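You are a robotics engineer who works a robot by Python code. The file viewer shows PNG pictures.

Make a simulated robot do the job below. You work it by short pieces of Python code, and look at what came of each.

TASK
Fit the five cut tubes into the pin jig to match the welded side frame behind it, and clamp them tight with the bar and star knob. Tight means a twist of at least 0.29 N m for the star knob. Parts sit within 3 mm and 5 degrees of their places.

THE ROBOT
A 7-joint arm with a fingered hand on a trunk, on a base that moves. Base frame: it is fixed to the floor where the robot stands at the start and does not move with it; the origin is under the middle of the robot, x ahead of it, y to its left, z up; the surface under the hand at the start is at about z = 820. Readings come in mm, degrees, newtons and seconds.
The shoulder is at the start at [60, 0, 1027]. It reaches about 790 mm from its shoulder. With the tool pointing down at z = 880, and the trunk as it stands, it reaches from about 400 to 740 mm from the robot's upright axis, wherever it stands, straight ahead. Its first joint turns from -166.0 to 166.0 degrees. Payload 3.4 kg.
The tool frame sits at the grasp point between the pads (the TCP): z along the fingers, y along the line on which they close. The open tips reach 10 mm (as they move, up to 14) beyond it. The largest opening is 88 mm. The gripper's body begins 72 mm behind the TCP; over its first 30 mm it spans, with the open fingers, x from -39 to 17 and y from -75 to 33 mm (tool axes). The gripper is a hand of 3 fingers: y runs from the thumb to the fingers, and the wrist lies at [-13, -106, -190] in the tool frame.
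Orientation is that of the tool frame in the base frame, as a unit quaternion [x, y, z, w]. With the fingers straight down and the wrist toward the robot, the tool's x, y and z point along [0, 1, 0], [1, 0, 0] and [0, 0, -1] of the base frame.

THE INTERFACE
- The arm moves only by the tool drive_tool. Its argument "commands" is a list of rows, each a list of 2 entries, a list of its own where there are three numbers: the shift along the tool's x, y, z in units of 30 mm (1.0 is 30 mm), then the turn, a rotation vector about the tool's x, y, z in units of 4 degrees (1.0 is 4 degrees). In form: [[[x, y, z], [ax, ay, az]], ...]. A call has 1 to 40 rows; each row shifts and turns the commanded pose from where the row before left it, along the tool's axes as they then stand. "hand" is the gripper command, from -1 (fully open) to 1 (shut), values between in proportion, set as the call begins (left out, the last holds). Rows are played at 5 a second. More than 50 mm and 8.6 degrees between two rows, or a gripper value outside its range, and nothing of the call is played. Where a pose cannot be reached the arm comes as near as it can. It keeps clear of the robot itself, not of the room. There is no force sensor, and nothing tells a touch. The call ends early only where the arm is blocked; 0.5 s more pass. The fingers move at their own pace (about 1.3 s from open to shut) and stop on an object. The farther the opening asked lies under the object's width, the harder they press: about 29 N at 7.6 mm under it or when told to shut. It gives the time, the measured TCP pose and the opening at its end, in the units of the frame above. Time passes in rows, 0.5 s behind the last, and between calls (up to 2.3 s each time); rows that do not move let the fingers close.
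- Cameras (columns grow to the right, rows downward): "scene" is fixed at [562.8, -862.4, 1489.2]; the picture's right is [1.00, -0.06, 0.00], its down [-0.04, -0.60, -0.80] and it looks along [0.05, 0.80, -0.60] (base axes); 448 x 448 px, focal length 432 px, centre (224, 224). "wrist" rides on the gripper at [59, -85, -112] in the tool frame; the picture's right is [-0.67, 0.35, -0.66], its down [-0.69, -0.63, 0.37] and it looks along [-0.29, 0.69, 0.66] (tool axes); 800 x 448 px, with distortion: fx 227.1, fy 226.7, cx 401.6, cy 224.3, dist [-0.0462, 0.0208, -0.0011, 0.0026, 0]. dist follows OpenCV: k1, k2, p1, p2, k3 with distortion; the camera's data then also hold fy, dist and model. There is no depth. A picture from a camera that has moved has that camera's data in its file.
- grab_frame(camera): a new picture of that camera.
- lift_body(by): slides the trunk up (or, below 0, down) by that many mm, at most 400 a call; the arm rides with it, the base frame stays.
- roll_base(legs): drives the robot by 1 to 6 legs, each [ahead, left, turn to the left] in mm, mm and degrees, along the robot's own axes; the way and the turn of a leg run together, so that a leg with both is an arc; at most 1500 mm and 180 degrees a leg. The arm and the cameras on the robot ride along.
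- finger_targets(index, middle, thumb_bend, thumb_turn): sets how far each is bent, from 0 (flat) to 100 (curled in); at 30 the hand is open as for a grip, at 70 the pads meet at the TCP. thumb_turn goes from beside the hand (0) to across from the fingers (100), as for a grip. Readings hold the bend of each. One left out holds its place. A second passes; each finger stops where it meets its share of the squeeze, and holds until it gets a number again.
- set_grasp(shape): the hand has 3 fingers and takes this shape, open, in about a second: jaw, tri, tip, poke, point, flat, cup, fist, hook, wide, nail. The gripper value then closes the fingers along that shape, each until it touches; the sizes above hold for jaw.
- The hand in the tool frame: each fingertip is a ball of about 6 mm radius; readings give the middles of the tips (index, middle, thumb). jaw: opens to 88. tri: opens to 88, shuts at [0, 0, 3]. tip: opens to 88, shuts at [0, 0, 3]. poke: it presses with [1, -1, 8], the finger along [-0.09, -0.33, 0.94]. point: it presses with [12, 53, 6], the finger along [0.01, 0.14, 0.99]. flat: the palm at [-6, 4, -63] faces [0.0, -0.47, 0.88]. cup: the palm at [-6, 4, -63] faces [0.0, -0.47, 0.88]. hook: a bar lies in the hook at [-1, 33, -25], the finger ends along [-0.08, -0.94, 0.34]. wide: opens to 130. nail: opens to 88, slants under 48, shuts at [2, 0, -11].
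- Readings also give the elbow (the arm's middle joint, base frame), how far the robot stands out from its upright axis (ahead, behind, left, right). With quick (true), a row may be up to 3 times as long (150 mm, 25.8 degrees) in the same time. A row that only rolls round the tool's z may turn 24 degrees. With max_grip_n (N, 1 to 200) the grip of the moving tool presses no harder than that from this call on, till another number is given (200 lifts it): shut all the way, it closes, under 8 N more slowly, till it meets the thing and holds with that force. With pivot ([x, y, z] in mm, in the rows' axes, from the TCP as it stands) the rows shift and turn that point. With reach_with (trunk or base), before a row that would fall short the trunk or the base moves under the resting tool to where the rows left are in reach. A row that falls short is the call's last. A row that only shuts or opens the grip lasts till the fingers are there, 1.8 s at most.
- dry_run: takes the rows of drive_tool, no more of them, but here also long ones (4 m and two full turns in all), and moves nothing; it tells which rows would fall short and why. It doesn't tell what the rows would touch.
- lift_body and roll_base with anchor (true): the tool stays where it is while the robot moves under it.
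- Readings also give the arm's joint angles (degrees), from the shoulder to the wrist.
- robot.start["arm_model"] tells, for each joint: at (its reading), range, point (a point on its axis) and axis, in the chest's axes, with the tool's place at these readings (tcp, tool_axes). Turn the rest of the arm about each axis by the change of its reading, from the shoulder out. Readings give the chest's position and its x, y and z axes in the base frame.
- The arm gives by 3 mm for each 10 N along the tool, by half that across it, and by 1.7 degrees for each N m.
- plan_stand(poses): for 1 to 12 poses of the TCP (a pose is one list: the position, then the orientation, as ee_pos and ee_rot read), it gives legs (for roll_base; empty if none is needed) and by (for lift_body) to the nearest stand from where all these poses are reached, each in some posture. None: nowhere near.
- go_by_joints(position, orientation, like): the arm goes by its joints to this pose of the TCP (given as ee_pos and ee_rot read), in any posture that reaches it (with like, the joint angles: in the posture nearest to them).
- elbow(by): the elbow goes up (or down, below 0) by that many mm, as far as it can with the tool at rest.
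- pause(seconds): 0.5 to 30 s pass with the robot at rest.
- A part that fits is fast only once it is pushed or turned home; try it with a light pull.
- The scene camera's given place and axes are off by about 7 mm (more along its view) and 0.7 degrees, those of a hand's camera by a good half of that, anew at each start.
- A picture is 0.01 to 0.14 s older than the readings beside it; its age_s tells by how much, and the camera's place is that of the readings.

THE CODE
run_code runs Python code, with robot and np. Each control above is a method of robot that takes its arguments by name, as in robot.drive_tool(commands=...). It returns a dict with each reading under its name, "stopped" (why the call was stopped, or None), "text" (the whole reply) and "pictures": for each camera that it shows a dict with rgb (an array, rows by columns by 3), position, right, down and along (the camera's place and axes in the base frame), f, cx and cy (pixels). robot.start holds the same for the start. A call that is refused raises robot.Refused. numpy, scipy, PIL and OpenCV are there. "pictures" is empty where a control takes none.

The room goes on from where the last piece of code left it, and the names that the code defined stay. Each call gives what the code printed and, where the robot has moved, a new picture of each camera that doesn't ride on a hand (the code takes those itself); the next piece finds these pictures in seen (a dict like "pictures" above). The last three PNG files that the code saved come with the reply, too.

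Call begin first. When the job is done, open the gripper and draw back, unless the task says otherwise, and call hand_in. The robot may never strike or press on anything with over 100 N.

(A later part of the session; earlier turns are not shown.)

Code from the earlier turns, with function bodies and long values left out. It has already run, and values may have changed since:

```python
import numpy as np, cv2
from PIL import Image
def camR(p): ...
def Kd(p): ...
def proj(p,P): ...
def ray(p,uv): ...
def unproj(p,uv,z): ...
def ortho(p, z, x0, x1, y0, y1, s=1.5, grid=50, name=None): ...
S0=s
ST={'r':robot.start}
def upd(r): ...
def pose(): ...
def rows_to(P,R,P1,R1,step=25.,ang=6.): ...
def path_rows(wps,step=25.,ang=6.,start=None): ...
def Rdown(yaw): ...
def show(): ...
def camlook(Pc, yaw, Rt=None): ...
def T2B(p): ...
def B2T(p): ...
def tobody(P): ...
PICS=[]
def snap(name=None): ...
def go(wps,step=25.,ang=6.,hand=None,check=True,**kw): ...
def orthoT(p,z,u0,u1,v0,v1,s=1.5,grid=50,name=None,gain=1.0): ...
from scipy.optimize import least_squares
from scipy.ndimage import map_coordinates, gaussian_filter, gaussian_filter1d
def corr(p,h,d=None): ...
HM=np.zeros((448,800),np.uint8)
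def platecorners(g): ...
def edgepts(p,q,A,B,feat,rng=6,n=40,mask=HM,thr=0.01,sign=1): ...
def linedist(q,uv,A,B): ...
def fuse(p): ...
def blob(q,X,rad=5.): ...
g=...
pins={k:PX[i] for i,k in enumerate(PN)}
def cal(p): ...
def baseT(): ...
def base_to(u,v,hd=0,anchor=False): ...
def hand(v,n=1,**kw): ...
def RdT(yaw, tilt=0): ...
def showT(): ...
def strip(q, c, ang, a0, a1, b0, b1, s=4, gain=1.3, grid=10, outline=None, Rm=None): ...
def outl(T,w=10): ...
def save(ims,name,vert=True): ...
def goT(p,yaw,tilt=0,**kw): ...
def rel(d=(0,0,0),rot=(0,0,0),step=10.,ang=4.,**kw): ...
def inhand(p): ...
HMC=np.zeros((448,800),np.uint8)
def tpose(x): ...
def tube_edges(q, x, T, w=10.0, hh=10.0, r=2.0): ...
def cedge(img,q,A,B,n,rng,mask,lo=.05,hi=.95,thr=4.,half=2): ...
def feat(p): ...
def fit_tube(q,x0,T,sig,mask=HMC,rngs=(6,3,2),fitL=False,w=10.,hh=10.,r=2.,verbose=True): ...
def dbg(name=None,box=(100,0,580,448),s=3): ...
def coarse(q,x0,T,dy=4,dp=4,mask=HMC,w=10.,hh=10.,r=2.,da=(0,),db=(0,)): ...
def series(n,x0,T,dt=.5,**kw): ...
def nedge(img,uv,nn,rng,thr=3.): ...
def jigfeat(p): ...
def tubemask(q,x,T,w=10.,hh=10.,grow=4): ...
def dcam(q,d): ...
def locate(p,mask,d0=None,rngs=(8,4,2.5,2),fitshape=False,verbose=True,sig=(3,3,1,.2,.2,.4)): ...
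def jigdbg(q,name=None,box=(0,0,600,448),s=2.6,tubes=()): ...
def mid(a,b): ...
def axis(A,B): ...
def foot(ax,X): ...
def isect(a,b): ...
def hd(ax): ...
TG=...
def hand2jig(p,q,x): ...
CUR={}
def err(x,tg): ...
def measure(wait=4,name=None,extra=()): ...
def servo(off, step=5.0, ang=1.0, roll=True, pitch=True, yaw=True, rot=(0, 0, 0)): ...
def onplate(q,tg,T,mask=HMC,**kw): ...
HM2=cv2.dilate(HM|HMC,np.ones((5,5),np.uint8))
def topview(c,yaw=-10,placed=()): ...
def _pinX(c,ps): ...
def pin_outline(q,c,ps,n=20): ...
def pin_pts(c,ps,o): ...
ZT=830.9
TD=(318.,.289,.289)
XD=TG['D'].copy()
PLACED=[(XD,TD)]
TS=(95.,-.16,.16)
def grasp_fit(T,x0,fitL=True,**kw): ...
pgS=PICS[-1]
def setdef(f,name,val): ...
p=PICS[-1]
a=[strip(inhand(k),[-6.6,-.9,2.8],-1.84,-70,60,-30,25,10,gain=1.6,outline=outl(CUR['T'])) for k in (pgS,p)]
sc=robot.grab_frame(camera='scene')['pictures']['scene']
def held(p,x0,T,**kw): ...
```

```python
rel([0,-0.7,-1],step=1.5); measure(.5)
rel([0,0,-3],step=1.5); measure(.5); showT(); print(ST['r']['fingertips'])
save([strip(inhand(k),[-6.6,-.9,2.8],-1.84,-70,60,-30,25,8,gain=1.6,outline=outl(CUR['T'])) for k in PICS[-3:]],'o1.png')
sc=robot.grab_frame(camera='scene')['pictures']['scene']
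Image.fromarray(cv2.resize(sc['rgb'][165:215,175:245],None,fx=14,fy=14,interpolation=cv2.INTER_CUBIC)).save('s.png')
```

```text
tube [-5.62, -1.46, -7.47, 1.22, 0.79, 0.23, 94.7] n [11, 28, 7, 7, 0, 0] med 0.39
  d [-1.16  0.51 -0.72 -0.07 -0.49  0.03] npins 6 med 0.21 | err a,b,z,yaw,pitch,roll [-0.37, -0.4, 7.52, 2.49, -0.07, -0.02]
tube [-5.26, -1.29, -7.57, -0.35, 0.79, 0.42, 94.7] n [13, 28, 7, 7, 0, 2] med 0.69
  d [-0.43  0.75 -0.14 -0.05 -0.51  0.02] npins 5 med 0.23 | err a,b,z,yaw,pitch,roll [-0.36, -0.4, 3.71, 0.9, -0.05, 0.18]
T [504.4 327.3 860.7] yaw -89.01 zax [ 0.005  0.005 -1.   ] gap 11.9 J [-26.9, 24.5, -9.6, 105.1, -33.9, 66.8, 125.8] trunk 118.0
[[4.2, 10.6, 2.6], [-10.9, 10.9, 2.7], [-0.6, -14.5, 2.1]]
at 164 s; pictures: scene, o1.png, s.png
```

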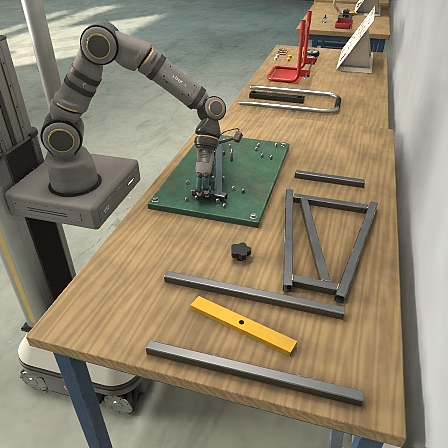

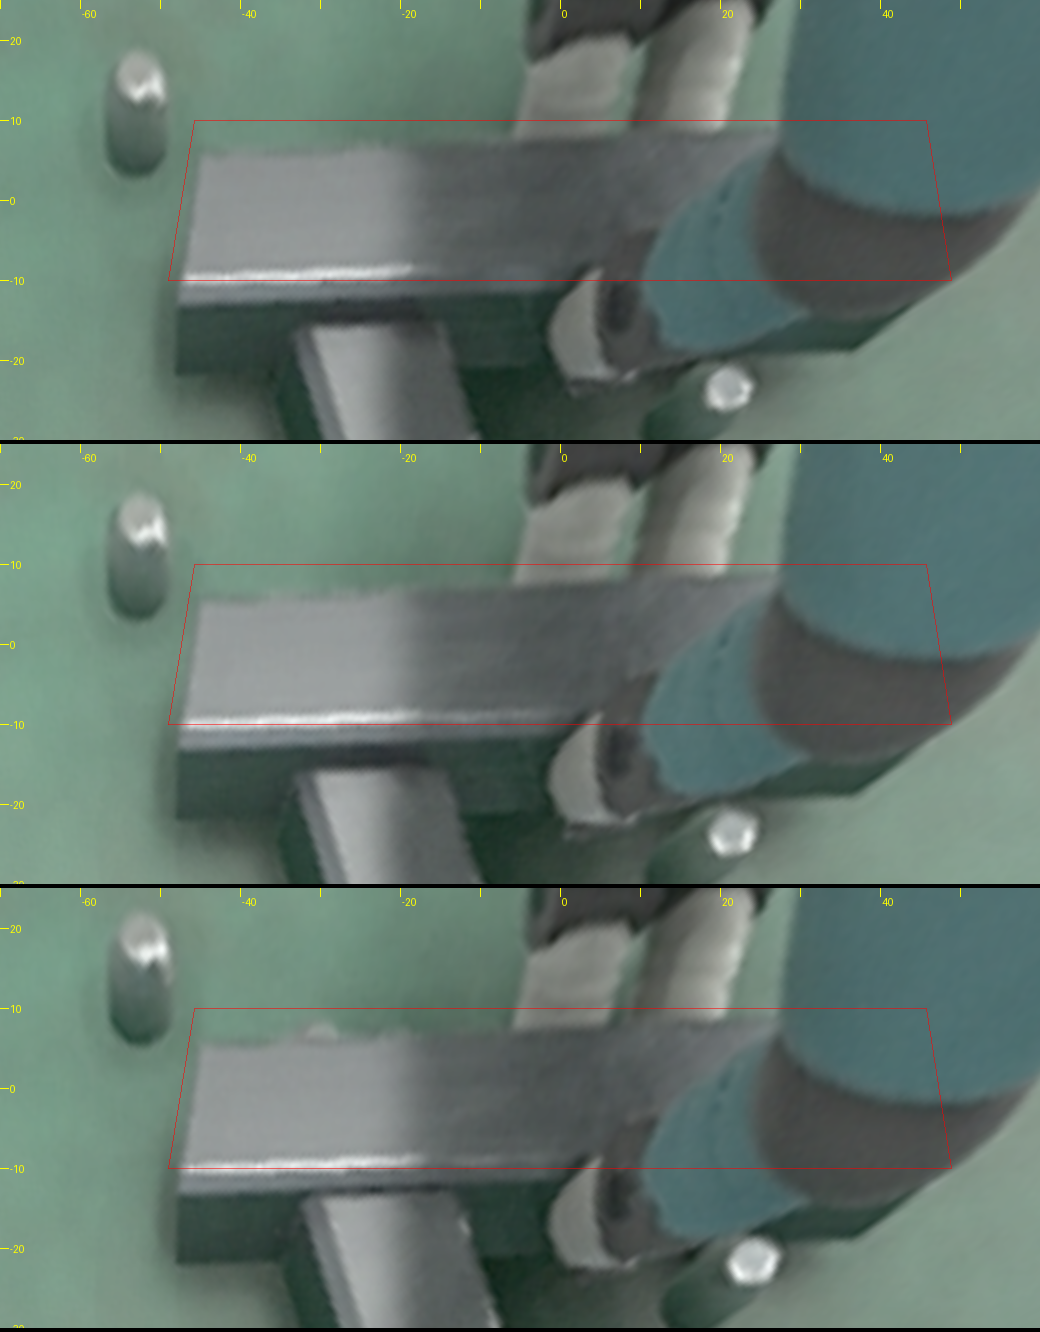

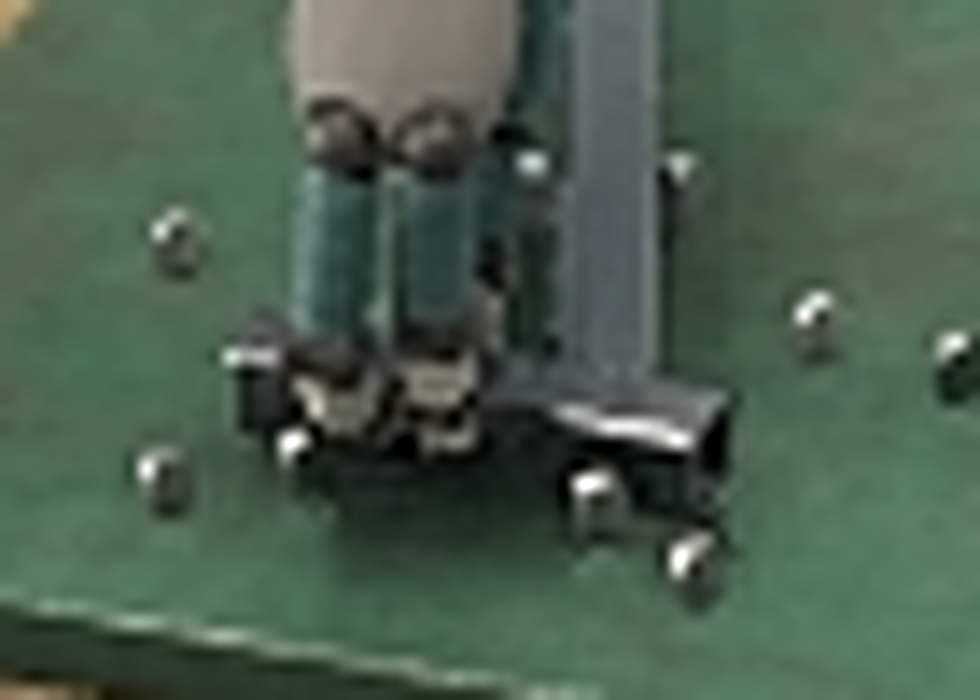

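```python
rel([0,0,-4.3],step=1.5); measure(.5); showT()
e=err(CUR['xj'],CUR['tg'])
if e[2]<1:
    hand(0.33,3); rel([0,0,60],step=10); showT()
    p=snap('w.png'); q0=dcam(cal(p),CUR['d'])
    q,d=locate(p,HM2|tubemask(q0,XD,TD)|tubemask(q0,TG['S'],TS),CUR['d'])
    save([strip(q,TG['S'][:3]+[0,0,10],TG['S'][3],-70,70,-35,45,8,outline=outl((94.7,-.16,.16)))],'o1.png')
```

```text
tube [-5.31, -0.78, -7.65, -1.04, 0.78, 0.67, 94.7] n [11, 27, 7, 7, 0, 2] med 0.76
  d [-0.42  0.64  0.37  0.02 -0.41  0.  ] npins 5 med 0.23 | err a,b,z,yaw,pitch,roll [-0.53, 0.04, 0.37, 0.19, -0.11, 0.39]
T [504.7 327.8 856.8] yaw -89.01 zax [ 0.007  0.005 -1.   ] gap 11.9 J [-27.0, 25.0, -9.6, 105.2, -34.0, 66.3, 126.2] trunk 118.0
T [501.2 326.3 917. ] yaw -89.01 zax [ 0.009  0.004 -1.   ] gap 28.9 J [-27.2, 18.1, -9.8, 102.7, -33.3, 74.1, 121.0] trunk 118.0
jig d [-1.46  0.75 -1.28  0.05 -0.52 -0.07] edges [(0, 17), (1, 9), (3, 6)] pins ['nB1', 'nB2', 'fB1', 'fB2', 'fS2'] med 0.23
at 169 s; pictures: scene, w.png, o1.png
```

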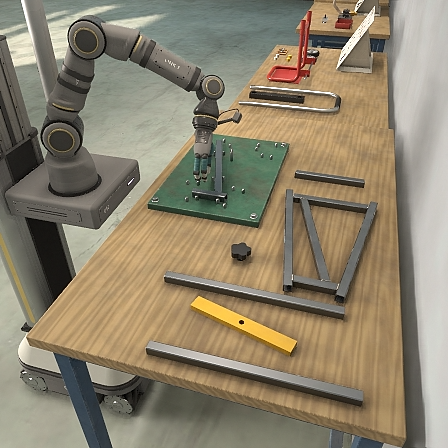

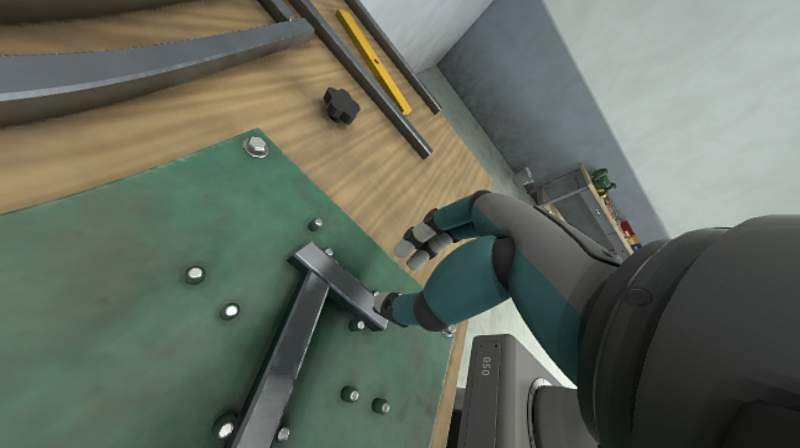

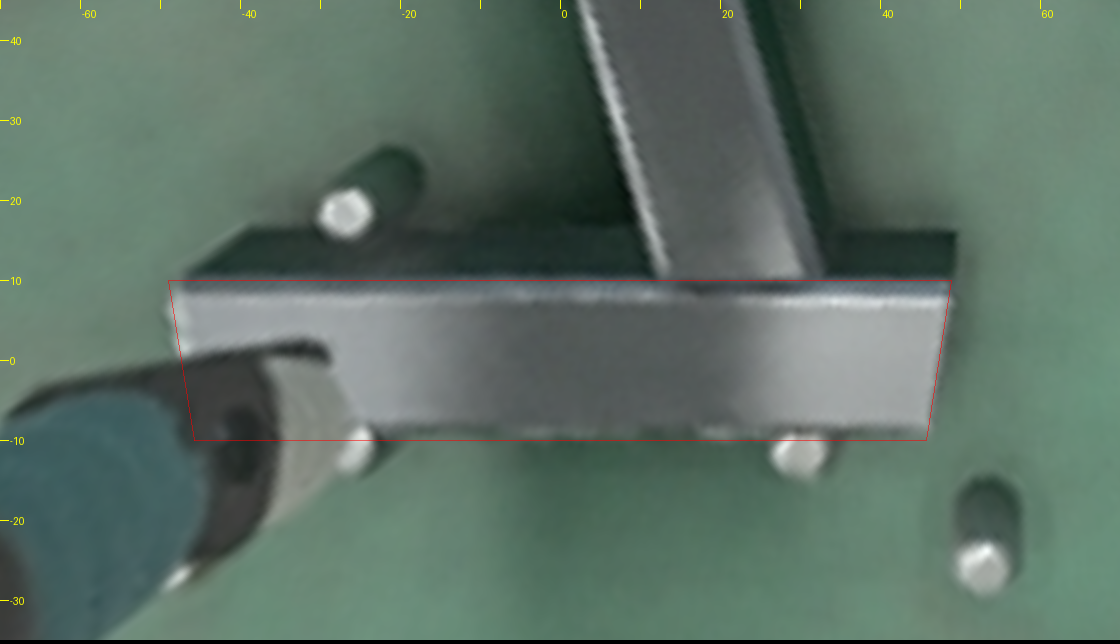

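```python
XS=TG['S'].copy(); TS=(94.7,-.16,.16); PLACED.append((XS,TS))
rel([0,0,30],step=20,hand=0.0)
upd(robot.lift_body(by=ST['r']['trunk travel left (down, up)'][1]-1)); showT()
base_to(60,580)
base_to(205,580); showT()
print(robot.dry_run(commands=path_rows([(T2B([815,543,960]),RdT(-90)),(T2B([815,543,834]),RdT(-90))]))['text'])
```

```text
T [ 503.7  326.2 1063. ] yaw -89.01 zax [ 0.007  0.003 -1.   ] gap 42.6 J [-25.9, 16.2, -8.4, 99.6, -33.3, 78.5, 118.4] trunk 1.0
base [6.520e+01 5.847e+02 1.000e-01]
base [2.054e+02 5.805e+02 1.000e-01]
T [ 653.1  604.3 1063.4] yaw -89.71 zax [ 0.013 -0.002 -1.   ] gap 42.6 J [-26.0, 16.1, -8.4, 99.6, -33.7, 78.7, 118.6] trunk 2.0
every row is in reach
fingertips at the last pose, as now bent (base frame): [[949.0, 203.0, 831.0], [935.0, 208.0, 831.0], [964.0, 258.0, 831.0]]
at 175 s; pictures: scene
```

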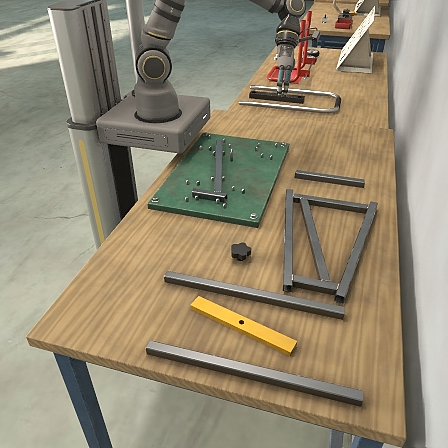

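```python
go([(T2B([790,543,960]),RdT(-90)),(T2B([814,543,890]),RdT(-90))],step=20); showT()
p=snap('w.png'); TL=(199.,.16,-.16)
xl=fit_tube(cal(PICS[8]),[817,542.5,ZT,0,0,0],TL,[3,3,.05,2,.02,.02],mask=HM,fitL=True,rngs=(3,2,2))
xl=coarse(cal(p),xl[:6],TL,1,0,mask=HM2,da=(-3,0,3),db=(-4,-2,0,2,4))
xl=fit_tube(cal(p),xl,TL,[3,3,.05,2,.02,.02],mask=HM2,fitL=True,rngs=(5,3,2))
save([strip(cal(p),xl[:3]+[0,0,10],xl[3],-120,120,-35,35,6,outline=outl((xl[6],.16,-.16)))],'o1.png')
```

```text
T [815.8 544.3 889.7] yaw -89.94 zax [-0.005  0.003 -1.   ] gap 42.6 J [-11.6, 66.9, -10.0, 49.9, -28.8, 71.3, 108.3] trunk 2.0
tube [817.04, 543.95, 830.9, -0.42, 0.0, 0.0, 199.22] n [40, 40, 7, 7, 7, 7] med 0.27
tube [818.25, 544.62, 830.9, -0.22, 0.0, -0.0, 198.49] n [22, 26, 5, 7, 7, 7] med 0.31
at 178 s; pictures: scene, w.png, o1.png
```

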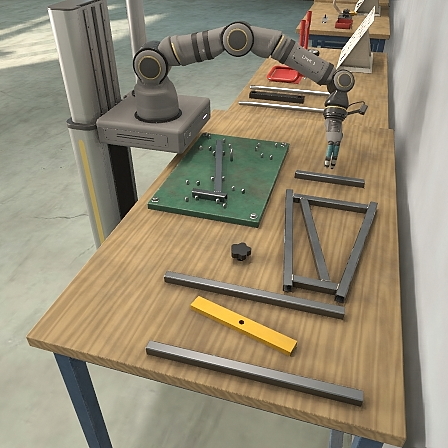

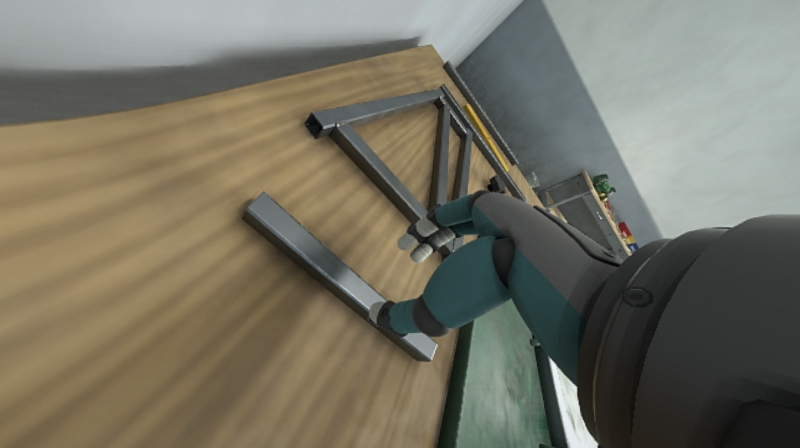

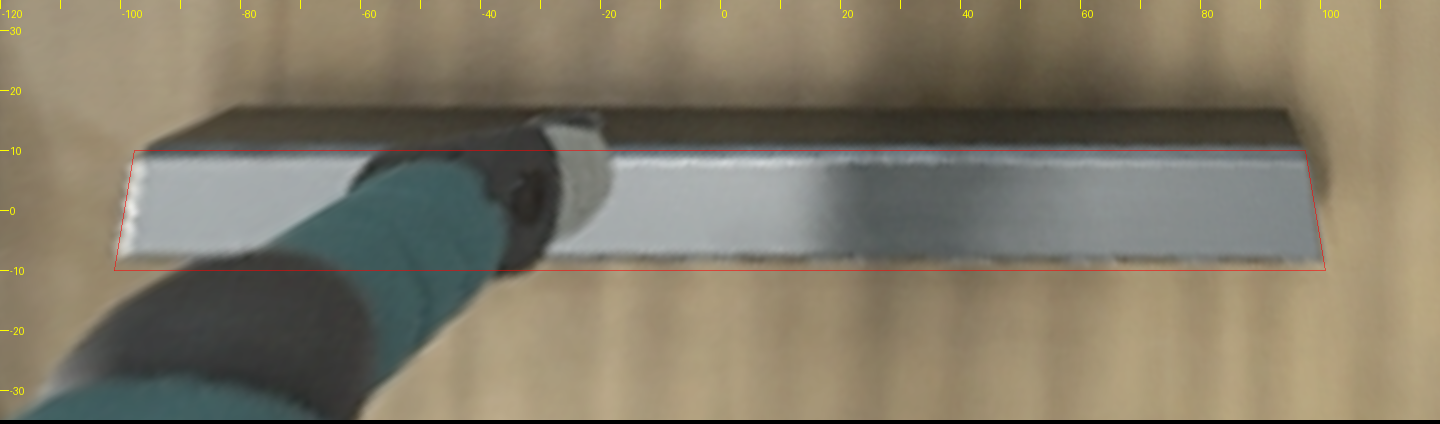

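```python
goT([819.6,544.8,856],-90.3,step=15); goT([819.6,544.8,835.5],-90.3,step=8); showT()
r=hand(1,3); showT(); print(r['fingertips'])
zr=ZT-B2T(pose()[0])[2]; TL=(198.8,-.16,.16)
x=grasp_fit(TL,[1,0,zr,0,0,0],fitL=False); dbg('o1.png',box=(180,80,560,420),s=3.5)
CUR.update(tg=TG['L'],pitch=None,d=np.zeros(6))
rel([0,0,100],step=10); showT()
```

```text
T [819.1 545.1 836.3] yaw -90.41 zax [ 0.002 -0.002 -1.   ] gap 42.6 J [-11.5, 75.8, -10.4, 43.6, -28.5, 69.4, 111.0] trunk 2.0
T [819.3 545.2 835.8] yaw -90.41 zax [ 0.004 -0.001 -1.   ] gap 12.0 J [-11.5, 75.9, -10.4, 43.5, -28.5, 69.4, 111.1] trunk 2.0
[[5.1, 12.1, 3.7], [-10.3, 13.3, 1.9], [0.3, -13.4, 1.9]]
tube [2.31, 0.02, -5.72, 0.1, 0.36, 0.1, 198.8] n [29, 25, 7, 7, 7, 7] med 0.46
T [818.1 545.6 935.3] yaw -90.41 zax [ 0.004 -0.001 -1.   ] gap 12.1 J [-12.2, 62.7, -11.2, 49.2, -27.8, 75.1, 105.8] trunk 2.0
at 186 s; pictures: scene, o1.png
```

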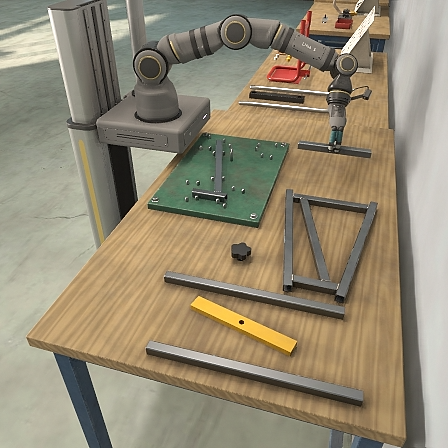

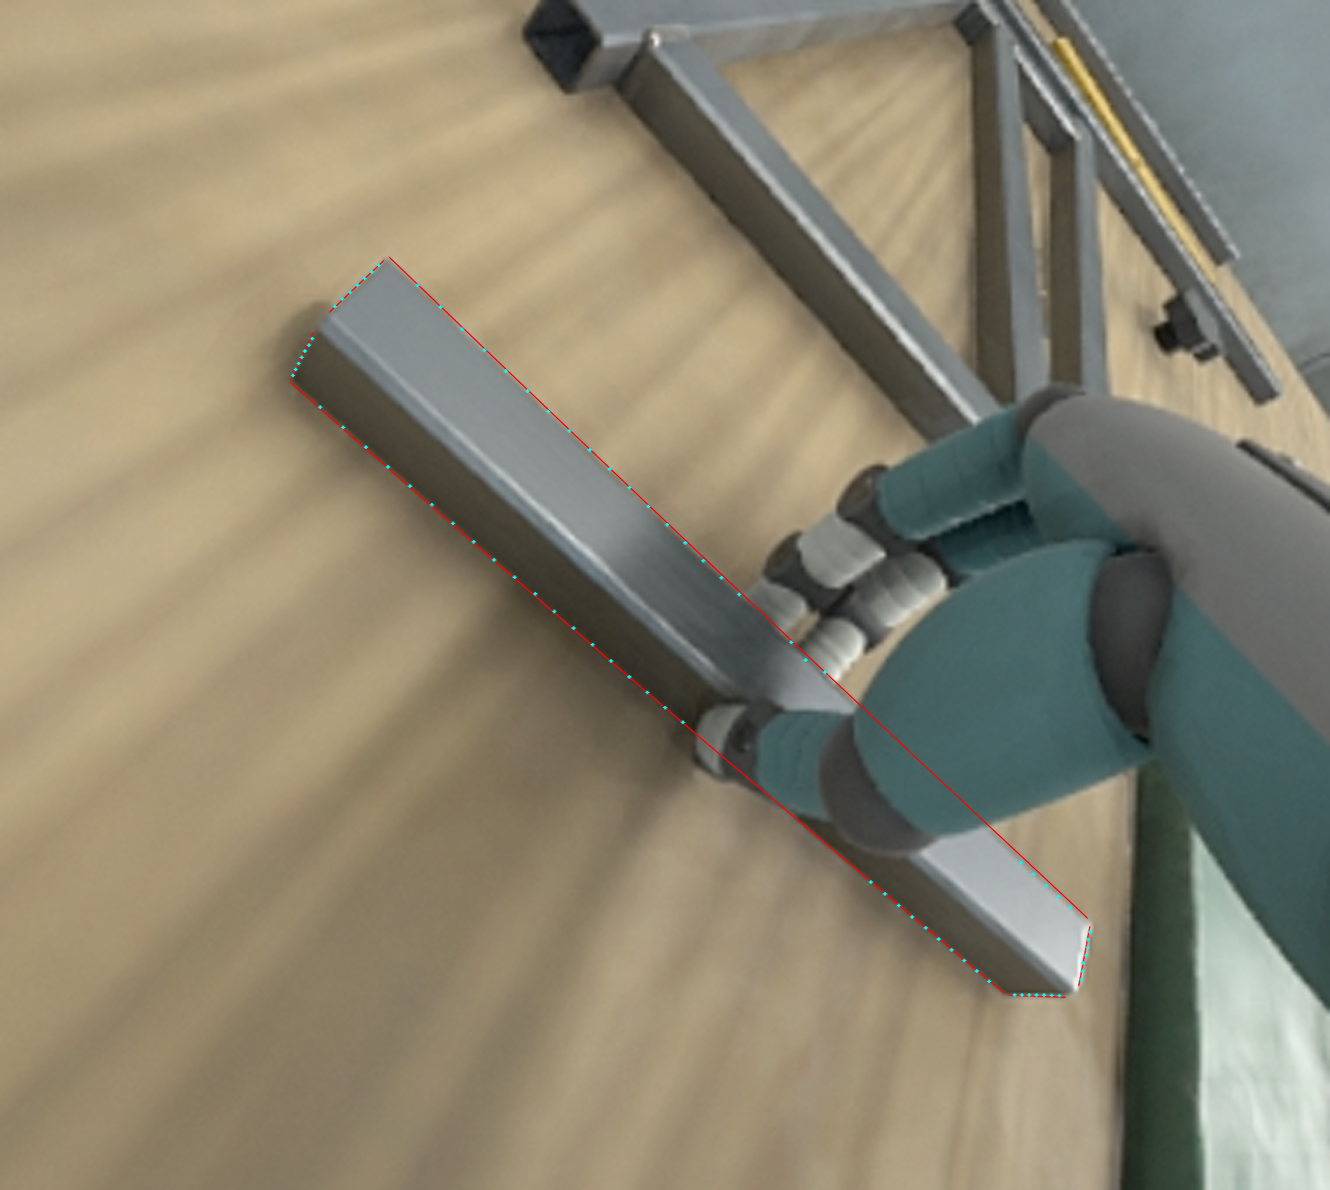

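```python
base_to(15,580)
upd(robot.lift_body(by=-110,anchor=True))
go([(T2B([580,620,935]),RdT(0)),(T2B([512,661,935]),RdT(89.7))],step=12,ang=4.6); showT()
goT([512,661,900],89.7,step=8)
measure(4,'o1.png')
```

```text
base [ 1.390e+01  5.861e+02 -2.000e-01]
T [510.6 660.1 934.2] yaw 89.37 zax [-0.002 -0.    -1.   ] gap 11.4 J [43.4, 41.6, 58.5, 85.8, 2.4, 64.9, -84.8] trunk 112.0
tube [2.88, 0.33, -7.16, -2.04, 2.84, 0.7, 198.8] n [30, 26, 7, 7, 7, 7] med 0.64
  d [-0.42 -2.38 -0.41  0.    0.06  0.12] npins 7 med 0.33 | err a,b,z,yaw,pitch,roll [1.92, 1.83, 43.08, -1.64, 3.12, 0.77]
at 204 s; pictures: scene, o1.png
```

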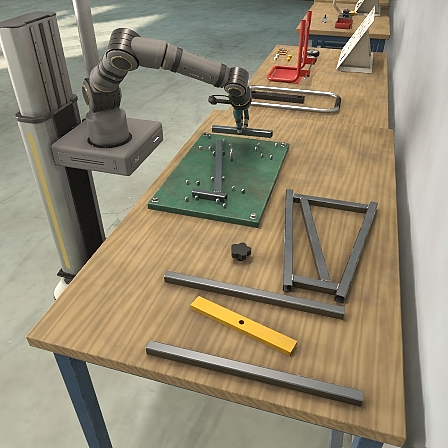

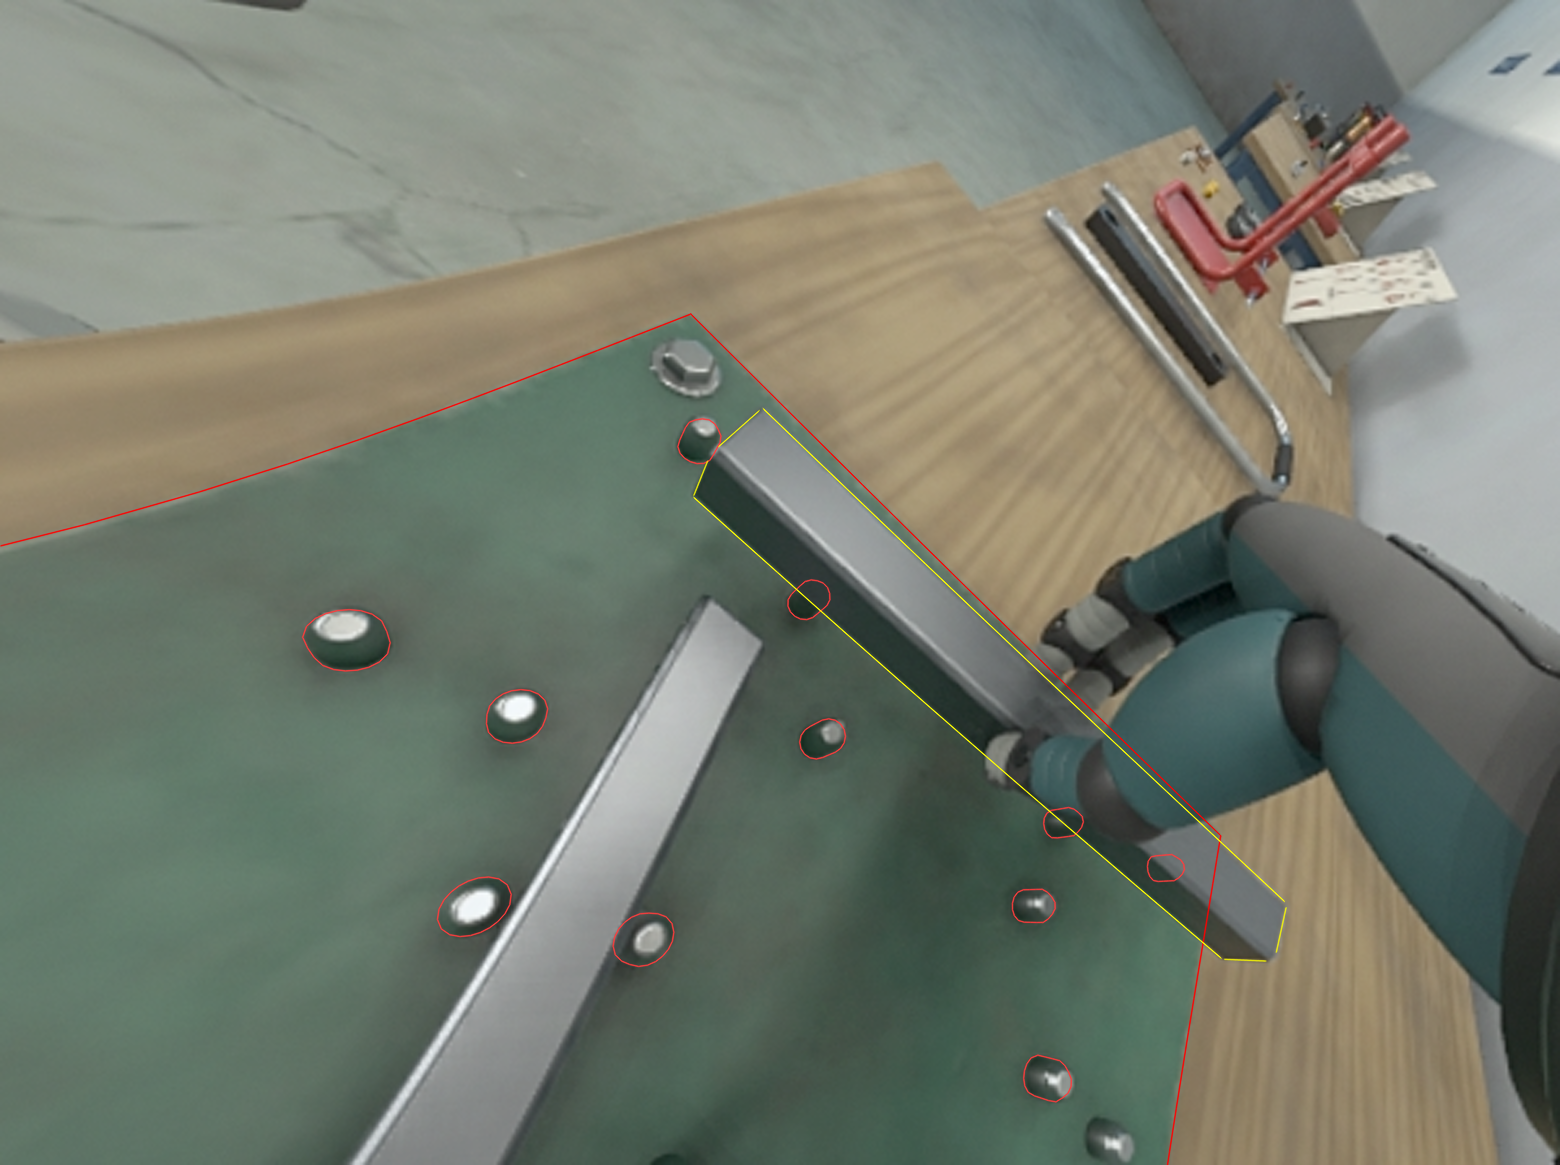

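```python
pgL=PICS[-2]; p=PICS[-1]
save([strip(inhand(k),[2.3,0,4.3],0,-115,120,-28,22,6.5,gain=1.5,outline=outl(TL)) for k in (pgL,p)],'o1.png')
sc=robot.grab_frame(camera='scene')['pictures']['scene']
Image.fromarray(cv2.resize(sc['rgb'][110:160,200:290],None,fx=14,fy=14,interpolation=cv2.INTER_CUBIC)).save('s.png')
for pt in (0,1,2,3): fit_tube(inhand(p),np.r_[CUR['xg'][:3],-pt*.7,pt,0],TL,[1,1,1,3,.05,.7],rngs=(4,2.5,2))
```

```text
tube [4.82, -1.22, -4.21, -0.52, 0.01, -0.12, 198.8] n [30, 27, 7, 7, 7, 7] med 0.41
tube [4.28, -0.57, -5.48, -1.06, 1.02, 0.31, 198.8] n [29, 25, 7, 7, 7, 7] med 0.46
tube [3.7, -0.17, -6.69, -1.45, 2.02, 0.78, 198.8] n [30, 26, 7, 7, 7, 7] med 0.79
tube [2.99, 0.64, -7.7, -2.19, 3.01, 0.65, 198.8] n [30, 26, 7, 7, 7, 7] med 0.52
at 204 s; pictures: o1.png, s.png
```

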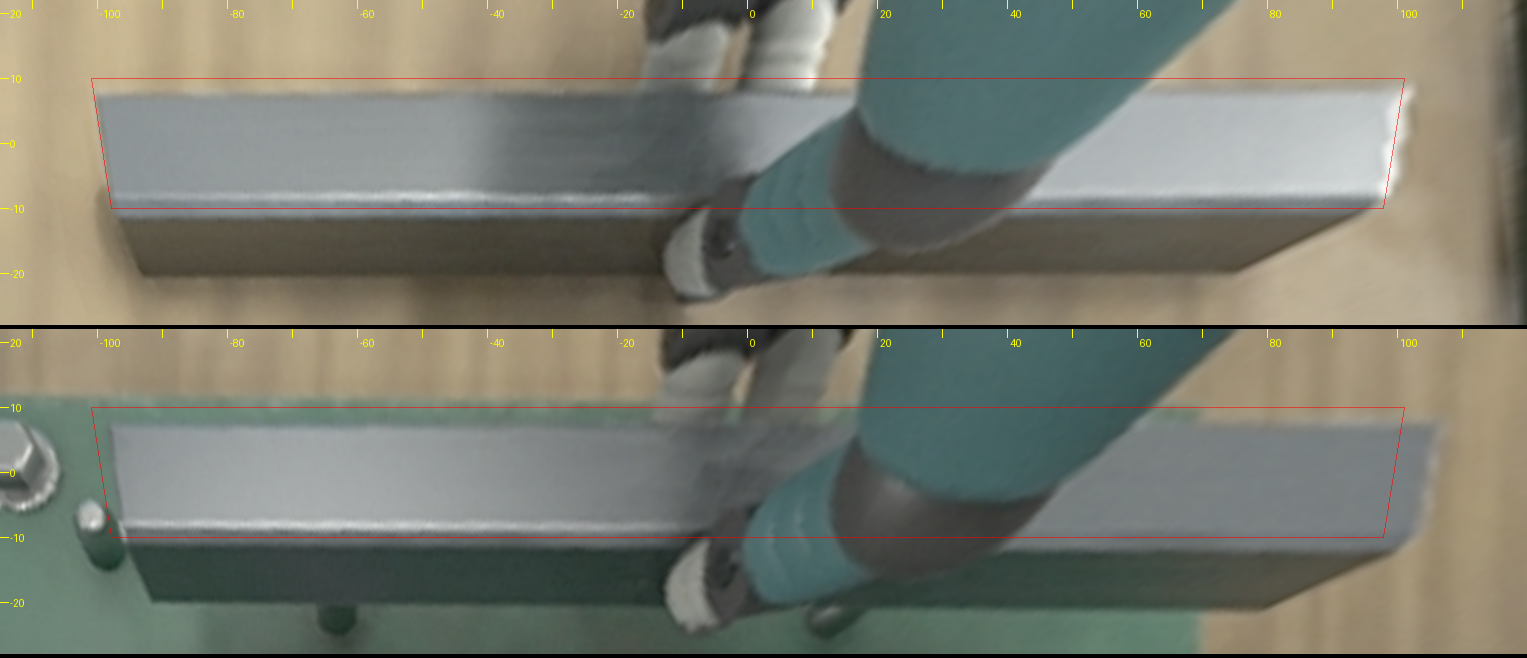

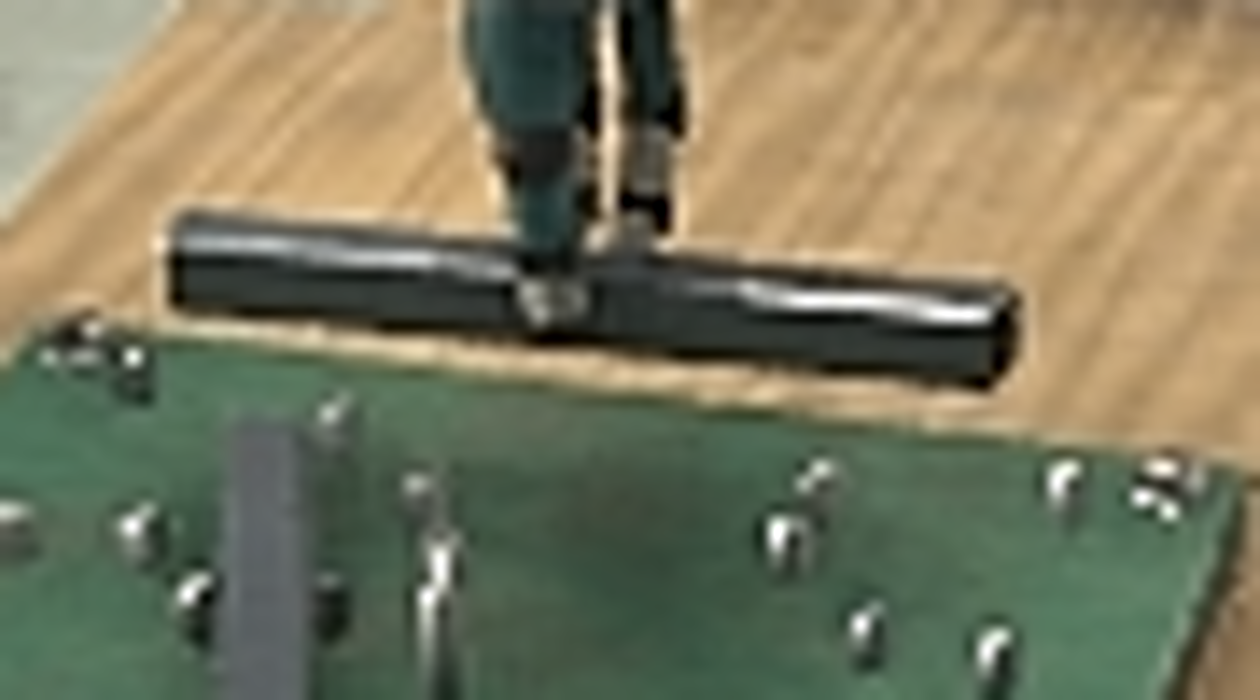

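```python
def scene(n=3):
    ims=[robot.grab_frame(camera='scene')['pictures']['scene'] for _ in range(n)]
    q=dict(ims[0]); q['rgb']=np.pad(np.mean([i['rgb'] for i in ims],0).round().astype(np.uint8),((0,0),(0,352),(0,0)),mode='edge')
    Rc=camR(q); U_,_,Vt=np.linalg.svd(Rc); q['right'],q['down'],q['along']=U_@Vt
    return q
sq=scene(); s0=dict(sq); s0['rgb']=np.pad(S0['rgb'],((0,0),(0,352),(0,0)),mode='edge')
C=platecorners(g); print(proj(s0,C).round(1))
# initial: plate corners picked in the 3x picture
uvc=(np.array([[445,611],[777,669],[869,429],[611,396]])+.5)/3-.5
so=least_squares(lambda d:np.r_[((proj(dcam(s0,d),C)-uvc)/.7).ravel(),d/[7,9,7,.7,.7,.7]],np.zeros(6)); ds=so.x; print(ds.round(2),so.fun[:8].round(1))
f=s0['rgb'].astype(float); fe=(f[...,0]-f[...,1])/60; img=feat(s0)
rails0=[]
for it in range(3):
    q=dcam(s0,ds); eo=[]
    for e in (1,2,3): eo.append((C[e],C[(e+1)%4],edgepts(s0,q,C[e],C[(e+1)%4],fe,2,n=40,mask=None,sign=0,thr=.05)))
    eo.append((C[0]+[0,0,1],C[1]+[0,0,1],cedge(img,q,C[0]+[0,0,1],C[1]+[0,0,1],40,2,None)))
    po=[]; gi=gaussian_filter(f[...,0],.6)
    for k,c in pins.items():
        X=T2B(np.r_[c,850.5]); uv=proj(q,X)[0]; i,j=np.round(uv).astype(int); w=np.clip(gi[j-2:j+3,i-2:i+3]-110,0,None)
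        if w.sum()>20: po.append((X,np.array([i+(w.sum(0)*np.arange(-2,3)).sum()/w.sum(),j+(w.sum(1)*np.arange(-2,3)).sum()/w.sum()])))
    def res(d):
        q=dcam(s0,d)
        return np.concatenate([linedist(q,uv,A,B)*432/227/.5 for A,B,uv in eo]+[(proj(q,X)[0]-uv)/.8 for X,uv in po]+[d/[7,9,7,.7,.7,.7]])
    so=least_squares(res,ds,loss='soft_l1'); ds=so.x; print(ds.round(2),np.median(np.abs(so.fun)).round(2),len(po))
def scal(q): return dcam(q,ds)
def fit2(qw,qs,x0,T,sig,maskw=HMC,masks=None,w=10.,hh=10.,r=2.75,rngs=(3,2,2)):
    x=np.array(x0,float); x0=x.copy(); ims=[feat(qw),feat(qs)]
    for rng in rngs:
        O=[]
        for q,im,m,rg in((qw,ims[0],maskw,rng),(qs,ims[1],masks,rng*.7)):
            segs=tube_edges(q,x,T,w,hh,r)
            ob=[cedge(im,q,A,B,40 if k=='long' else 7,rg,m,*((.03,.97) if k=='long' else (.1,.9)),half=2 if k=='long' else 1) if (q is qw or k=='long') else np.zeros((0,2)) for k,A,B in segs]
            O.append((q,[ray(q,o) if len(o) else np.zeros((0,3)) for o in ob]))
        def res(y):
            o=[]
            for n,(q,rays) in enumerate(O):
                for j,((k,A,B),v) in enumerate(zip(tube_edges(q,y[:6],T,w,hh,r),rays)):
                    nn=np.cross(A-q['position'],B-q['position']); e=v@nn/np.linalg.norm(nn)*q['f']
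                    o.append(e/(0.5 if k=='long' else .5) if n==0 else (e-(y[6+j] if j<2 else 0))/.25)
            e=np.concatenate(o); return np.r_[np.sign(e)*np.sqrt(np.log1p(e*e)),(y[:6]-x0)/sig,y[6:]/1.]
        y=least_squares(res,np.r_[x,0,0]).x; x=y[:6]
    print('  two-view err',err(x,CUR['tg']).round(2).tolist(),'scene offs',y[6:].round(2),[len(v) for v in O[1][1]])
    ST['dbg']=(qs,tube_edges(qs,x,T,w,hh,r),ob)
    return x
x2=fit2(CUR['q'],scal(sq),CUR['xj'],TL,[2,2,2,3,3,.7]); dbg('s.png',box=(200,110,290,160),s=14)
```

```text
[[150.8 202.3]
 [262.  221.9]
 [293.  143.3]
 [206.5 132. ]]
[ 1.21  3.2   4.96 -0.23  0.02 -0.43] [-0.5 -0.3  0.4 -0.5  0.5  0.4 -0.3  0.4]
[ 2.21  8.59 -3.29 -0.04  0.13 -0.43] 0.2 23
[ 2.12  9.1  -4.55  0.    0.12 -0.43] 0.2 23
[ 3.    9.31 -4.69  0.    0.14 -0.4 ] 0.12 23
  two-view err [2.56, 1.69, 43.18, -1.31, 2.48, 1.66] scene offs [-0.12  0.15] [40, 40, 0, 0, 0, 0]
at 204 s; pictures: s.png
```

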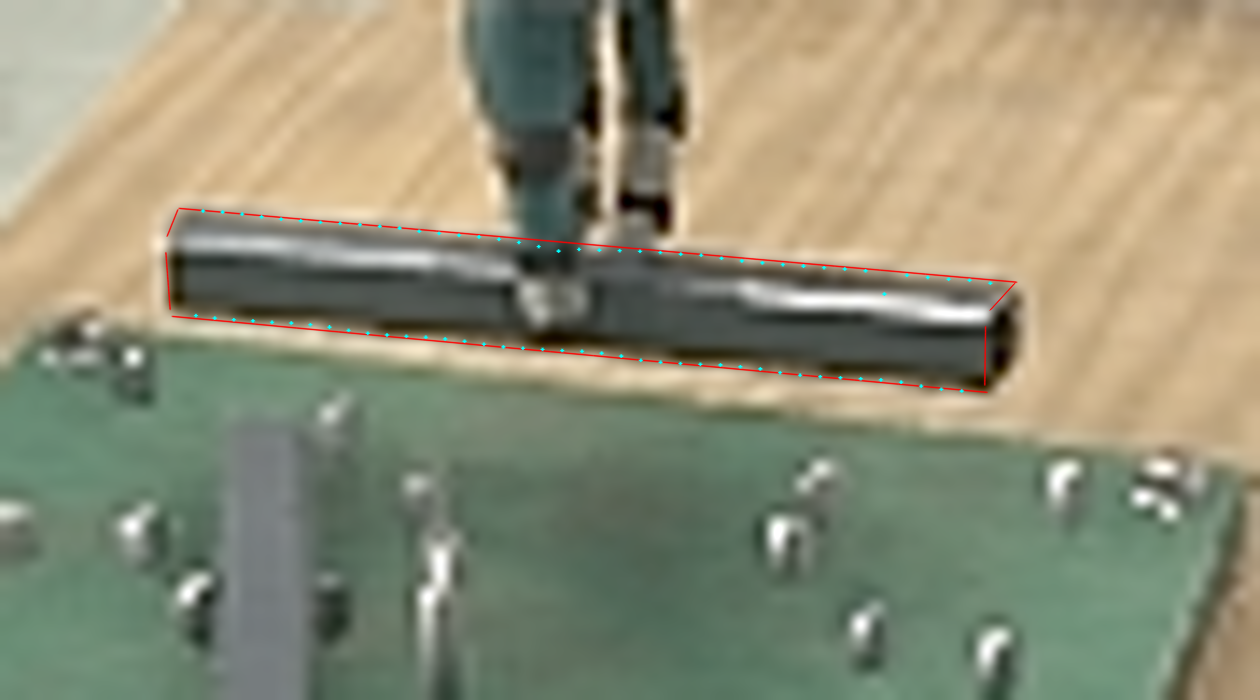

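```python
def measure2(wait=2,name=None):
    measure(wait,name); kw=CUR.get('kw',{})
    CUR['xj']=fit2(CUR['q'],scal(scene(2)),CUR['xj'],CUR['T'],[1,1,1,2,2,.3],**kw); return CUR['xj']
CUR['xj']=x2; CUR['xg'][:3]=[3.3,.1,-6.8]
servo([0,2,26],step=5,ang=.5,roll=False); measure2(4)
servo([0,1.5,16],step=3,ang=.3,roll=False); measure2(3,'o1.png'); showT()
```

```text
tube [3.04, 0.51, -7.37, -0.13, 2.15, 0.61, 198.8] n [28, 25, 7, 7, 7, 7] med 0.48
  d [ 0.21 -1.61 -0.54  0.11  0.04  0.06] npins 6 med 0.23 | err a,b,z,yaw,pitch,roll [-0.48, 0.92, 26.0, 1.33, -0.28, 0.78]
  two-view err [0.01, 0.55, 26.67, 1.74, -1.07, 0.89] scene offs [0.03 0.17] [40, 40, 0, 0, 0, 0]
tube [3.36, 0.26, -7.2, 0.02, 1.91, -0.05, 198.8] n [21, 26, 7, 7, 7, 7] med 0.42
  d [-0.04 -2.31 -1.05  0.13  0.06  0.06] npins 6 med 0.32 | err a,b,z,yaw,pitch,roll [-0.26, 2.88, 16.07, 0.03, 0.46, 0.0]
  two-view err [0.24, 2.48, 16.62, 0.46, -0.16, 0.03] scene offs [-0.09  0.13] [38, 40, 0, 0, 0, 0]
T [509.2 664.9 873.4] yaw 89.59 zax [-0.024 -0.    -1.   ] gap 11.5 J [41.0, 47.6, 54.7, 88.5, -0.1, 58.6, -87.0] trunk 112.0
at 214 s; pictures: scene, o1.png
```

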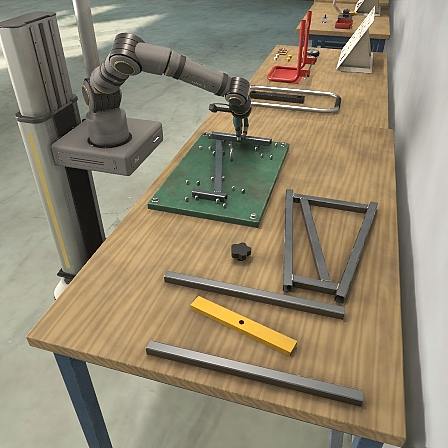

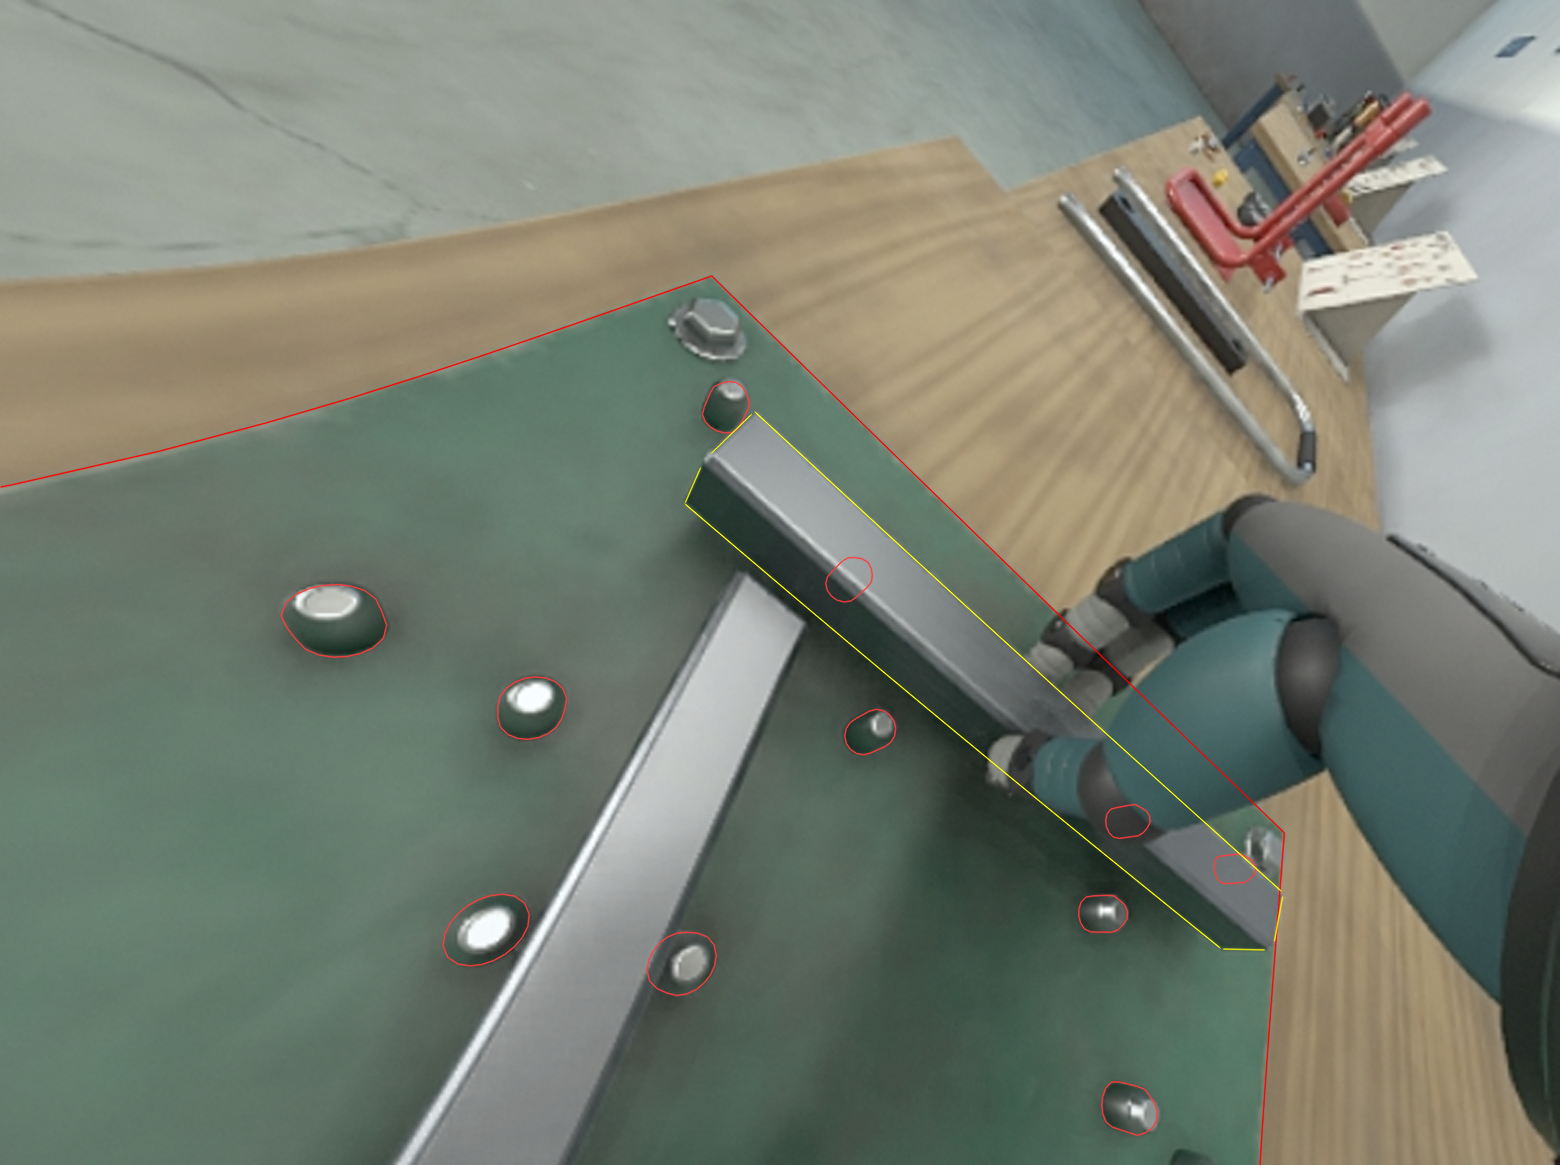

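```python
def centre(z,n=4,tolb=.6,tola=.8,toly=.4,wait=1.5,two=True):
    for i in range(n):
        servo([0,0,z],step=1.5,ang=.2,roll=False); (measure2 if two else measure)(wait)
        e=err(CUR['xj'],CUR['tg'])
        if abs(e[1])<tolb and abs(e[0])<tola and abs(e[3])<toly: return True
    return False
if centre(15):
    servo([0,0,6],step=2,ang=.2,roll=False); measure2(1,'o1.png'); showT()
```

```text
tube [3.29, 0.12, -6.89, -0.1, 2.34, 0.02, 198.8] n [23, 26, 7, 7, 7, 7] med 0.53
  d [ 0.06 -2.4  -1.01  0.11  0.08  0.11] npins 6 med 0.21 | err a,b,z,yaw,pitch,roll [-1.39, -0.33, 14.48, -0.55, 0.89, 0.08]
  two-view err [-0.81, -0.8, 15.01, -0.05, -0.07, 0.16] scene offs [-0.14  0.19] [40, 40, 0, 0, 0, 0]
tube [3.52, 0.0, -6.86, 0.17, 1.8, -0.25, 198.8] n [21, 26, 7, 7, 7, 7] med 0.41
  d [-0.16 -2.63 -1.08  0.11  0.05  0.13] npins 6 med 0.23 | err a,b,z,yaw,pitch,roll [-0.43, 1.19, 14.55, -0.26, 0.33, -0.23]
  two-view err [0.29, 0.55, 15.29, 0.34, -0.46, -0.24] scene offs [-0.24  0.21] [39, 40, 0, 0, 0, 0]
tube [3.52, 0.33, -7.12, 0.36, 1.9, -0.04, 198.8] n [18, 25, 7, 7, 7, 7] med 0.63
  d [-0.57 -2.58 -1.    0.18  0.09  0.02] npins 5 med 0.24 | err a,b,z,yaw,pitch,roll [-0.13, 0.03, 5.13, -0.61, 1.36, 0.32]
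  two-view err [-0.24, 0.17, 4.91, -0.75, 1.49, 0.32] scene offs [-0.45 -0.44] [39, 40, 0, 0, 0, 0]
T [509.4 660.2 862.7] yaw 88.67 zax [-0.009  0.003 -1.   ] gap 11.5 J [42.0, 48.1, 54.4, 90.4, 0.0, 55.8, -88.0] trunk 112.0
at 221 s; pictures: scene, o1.png
```

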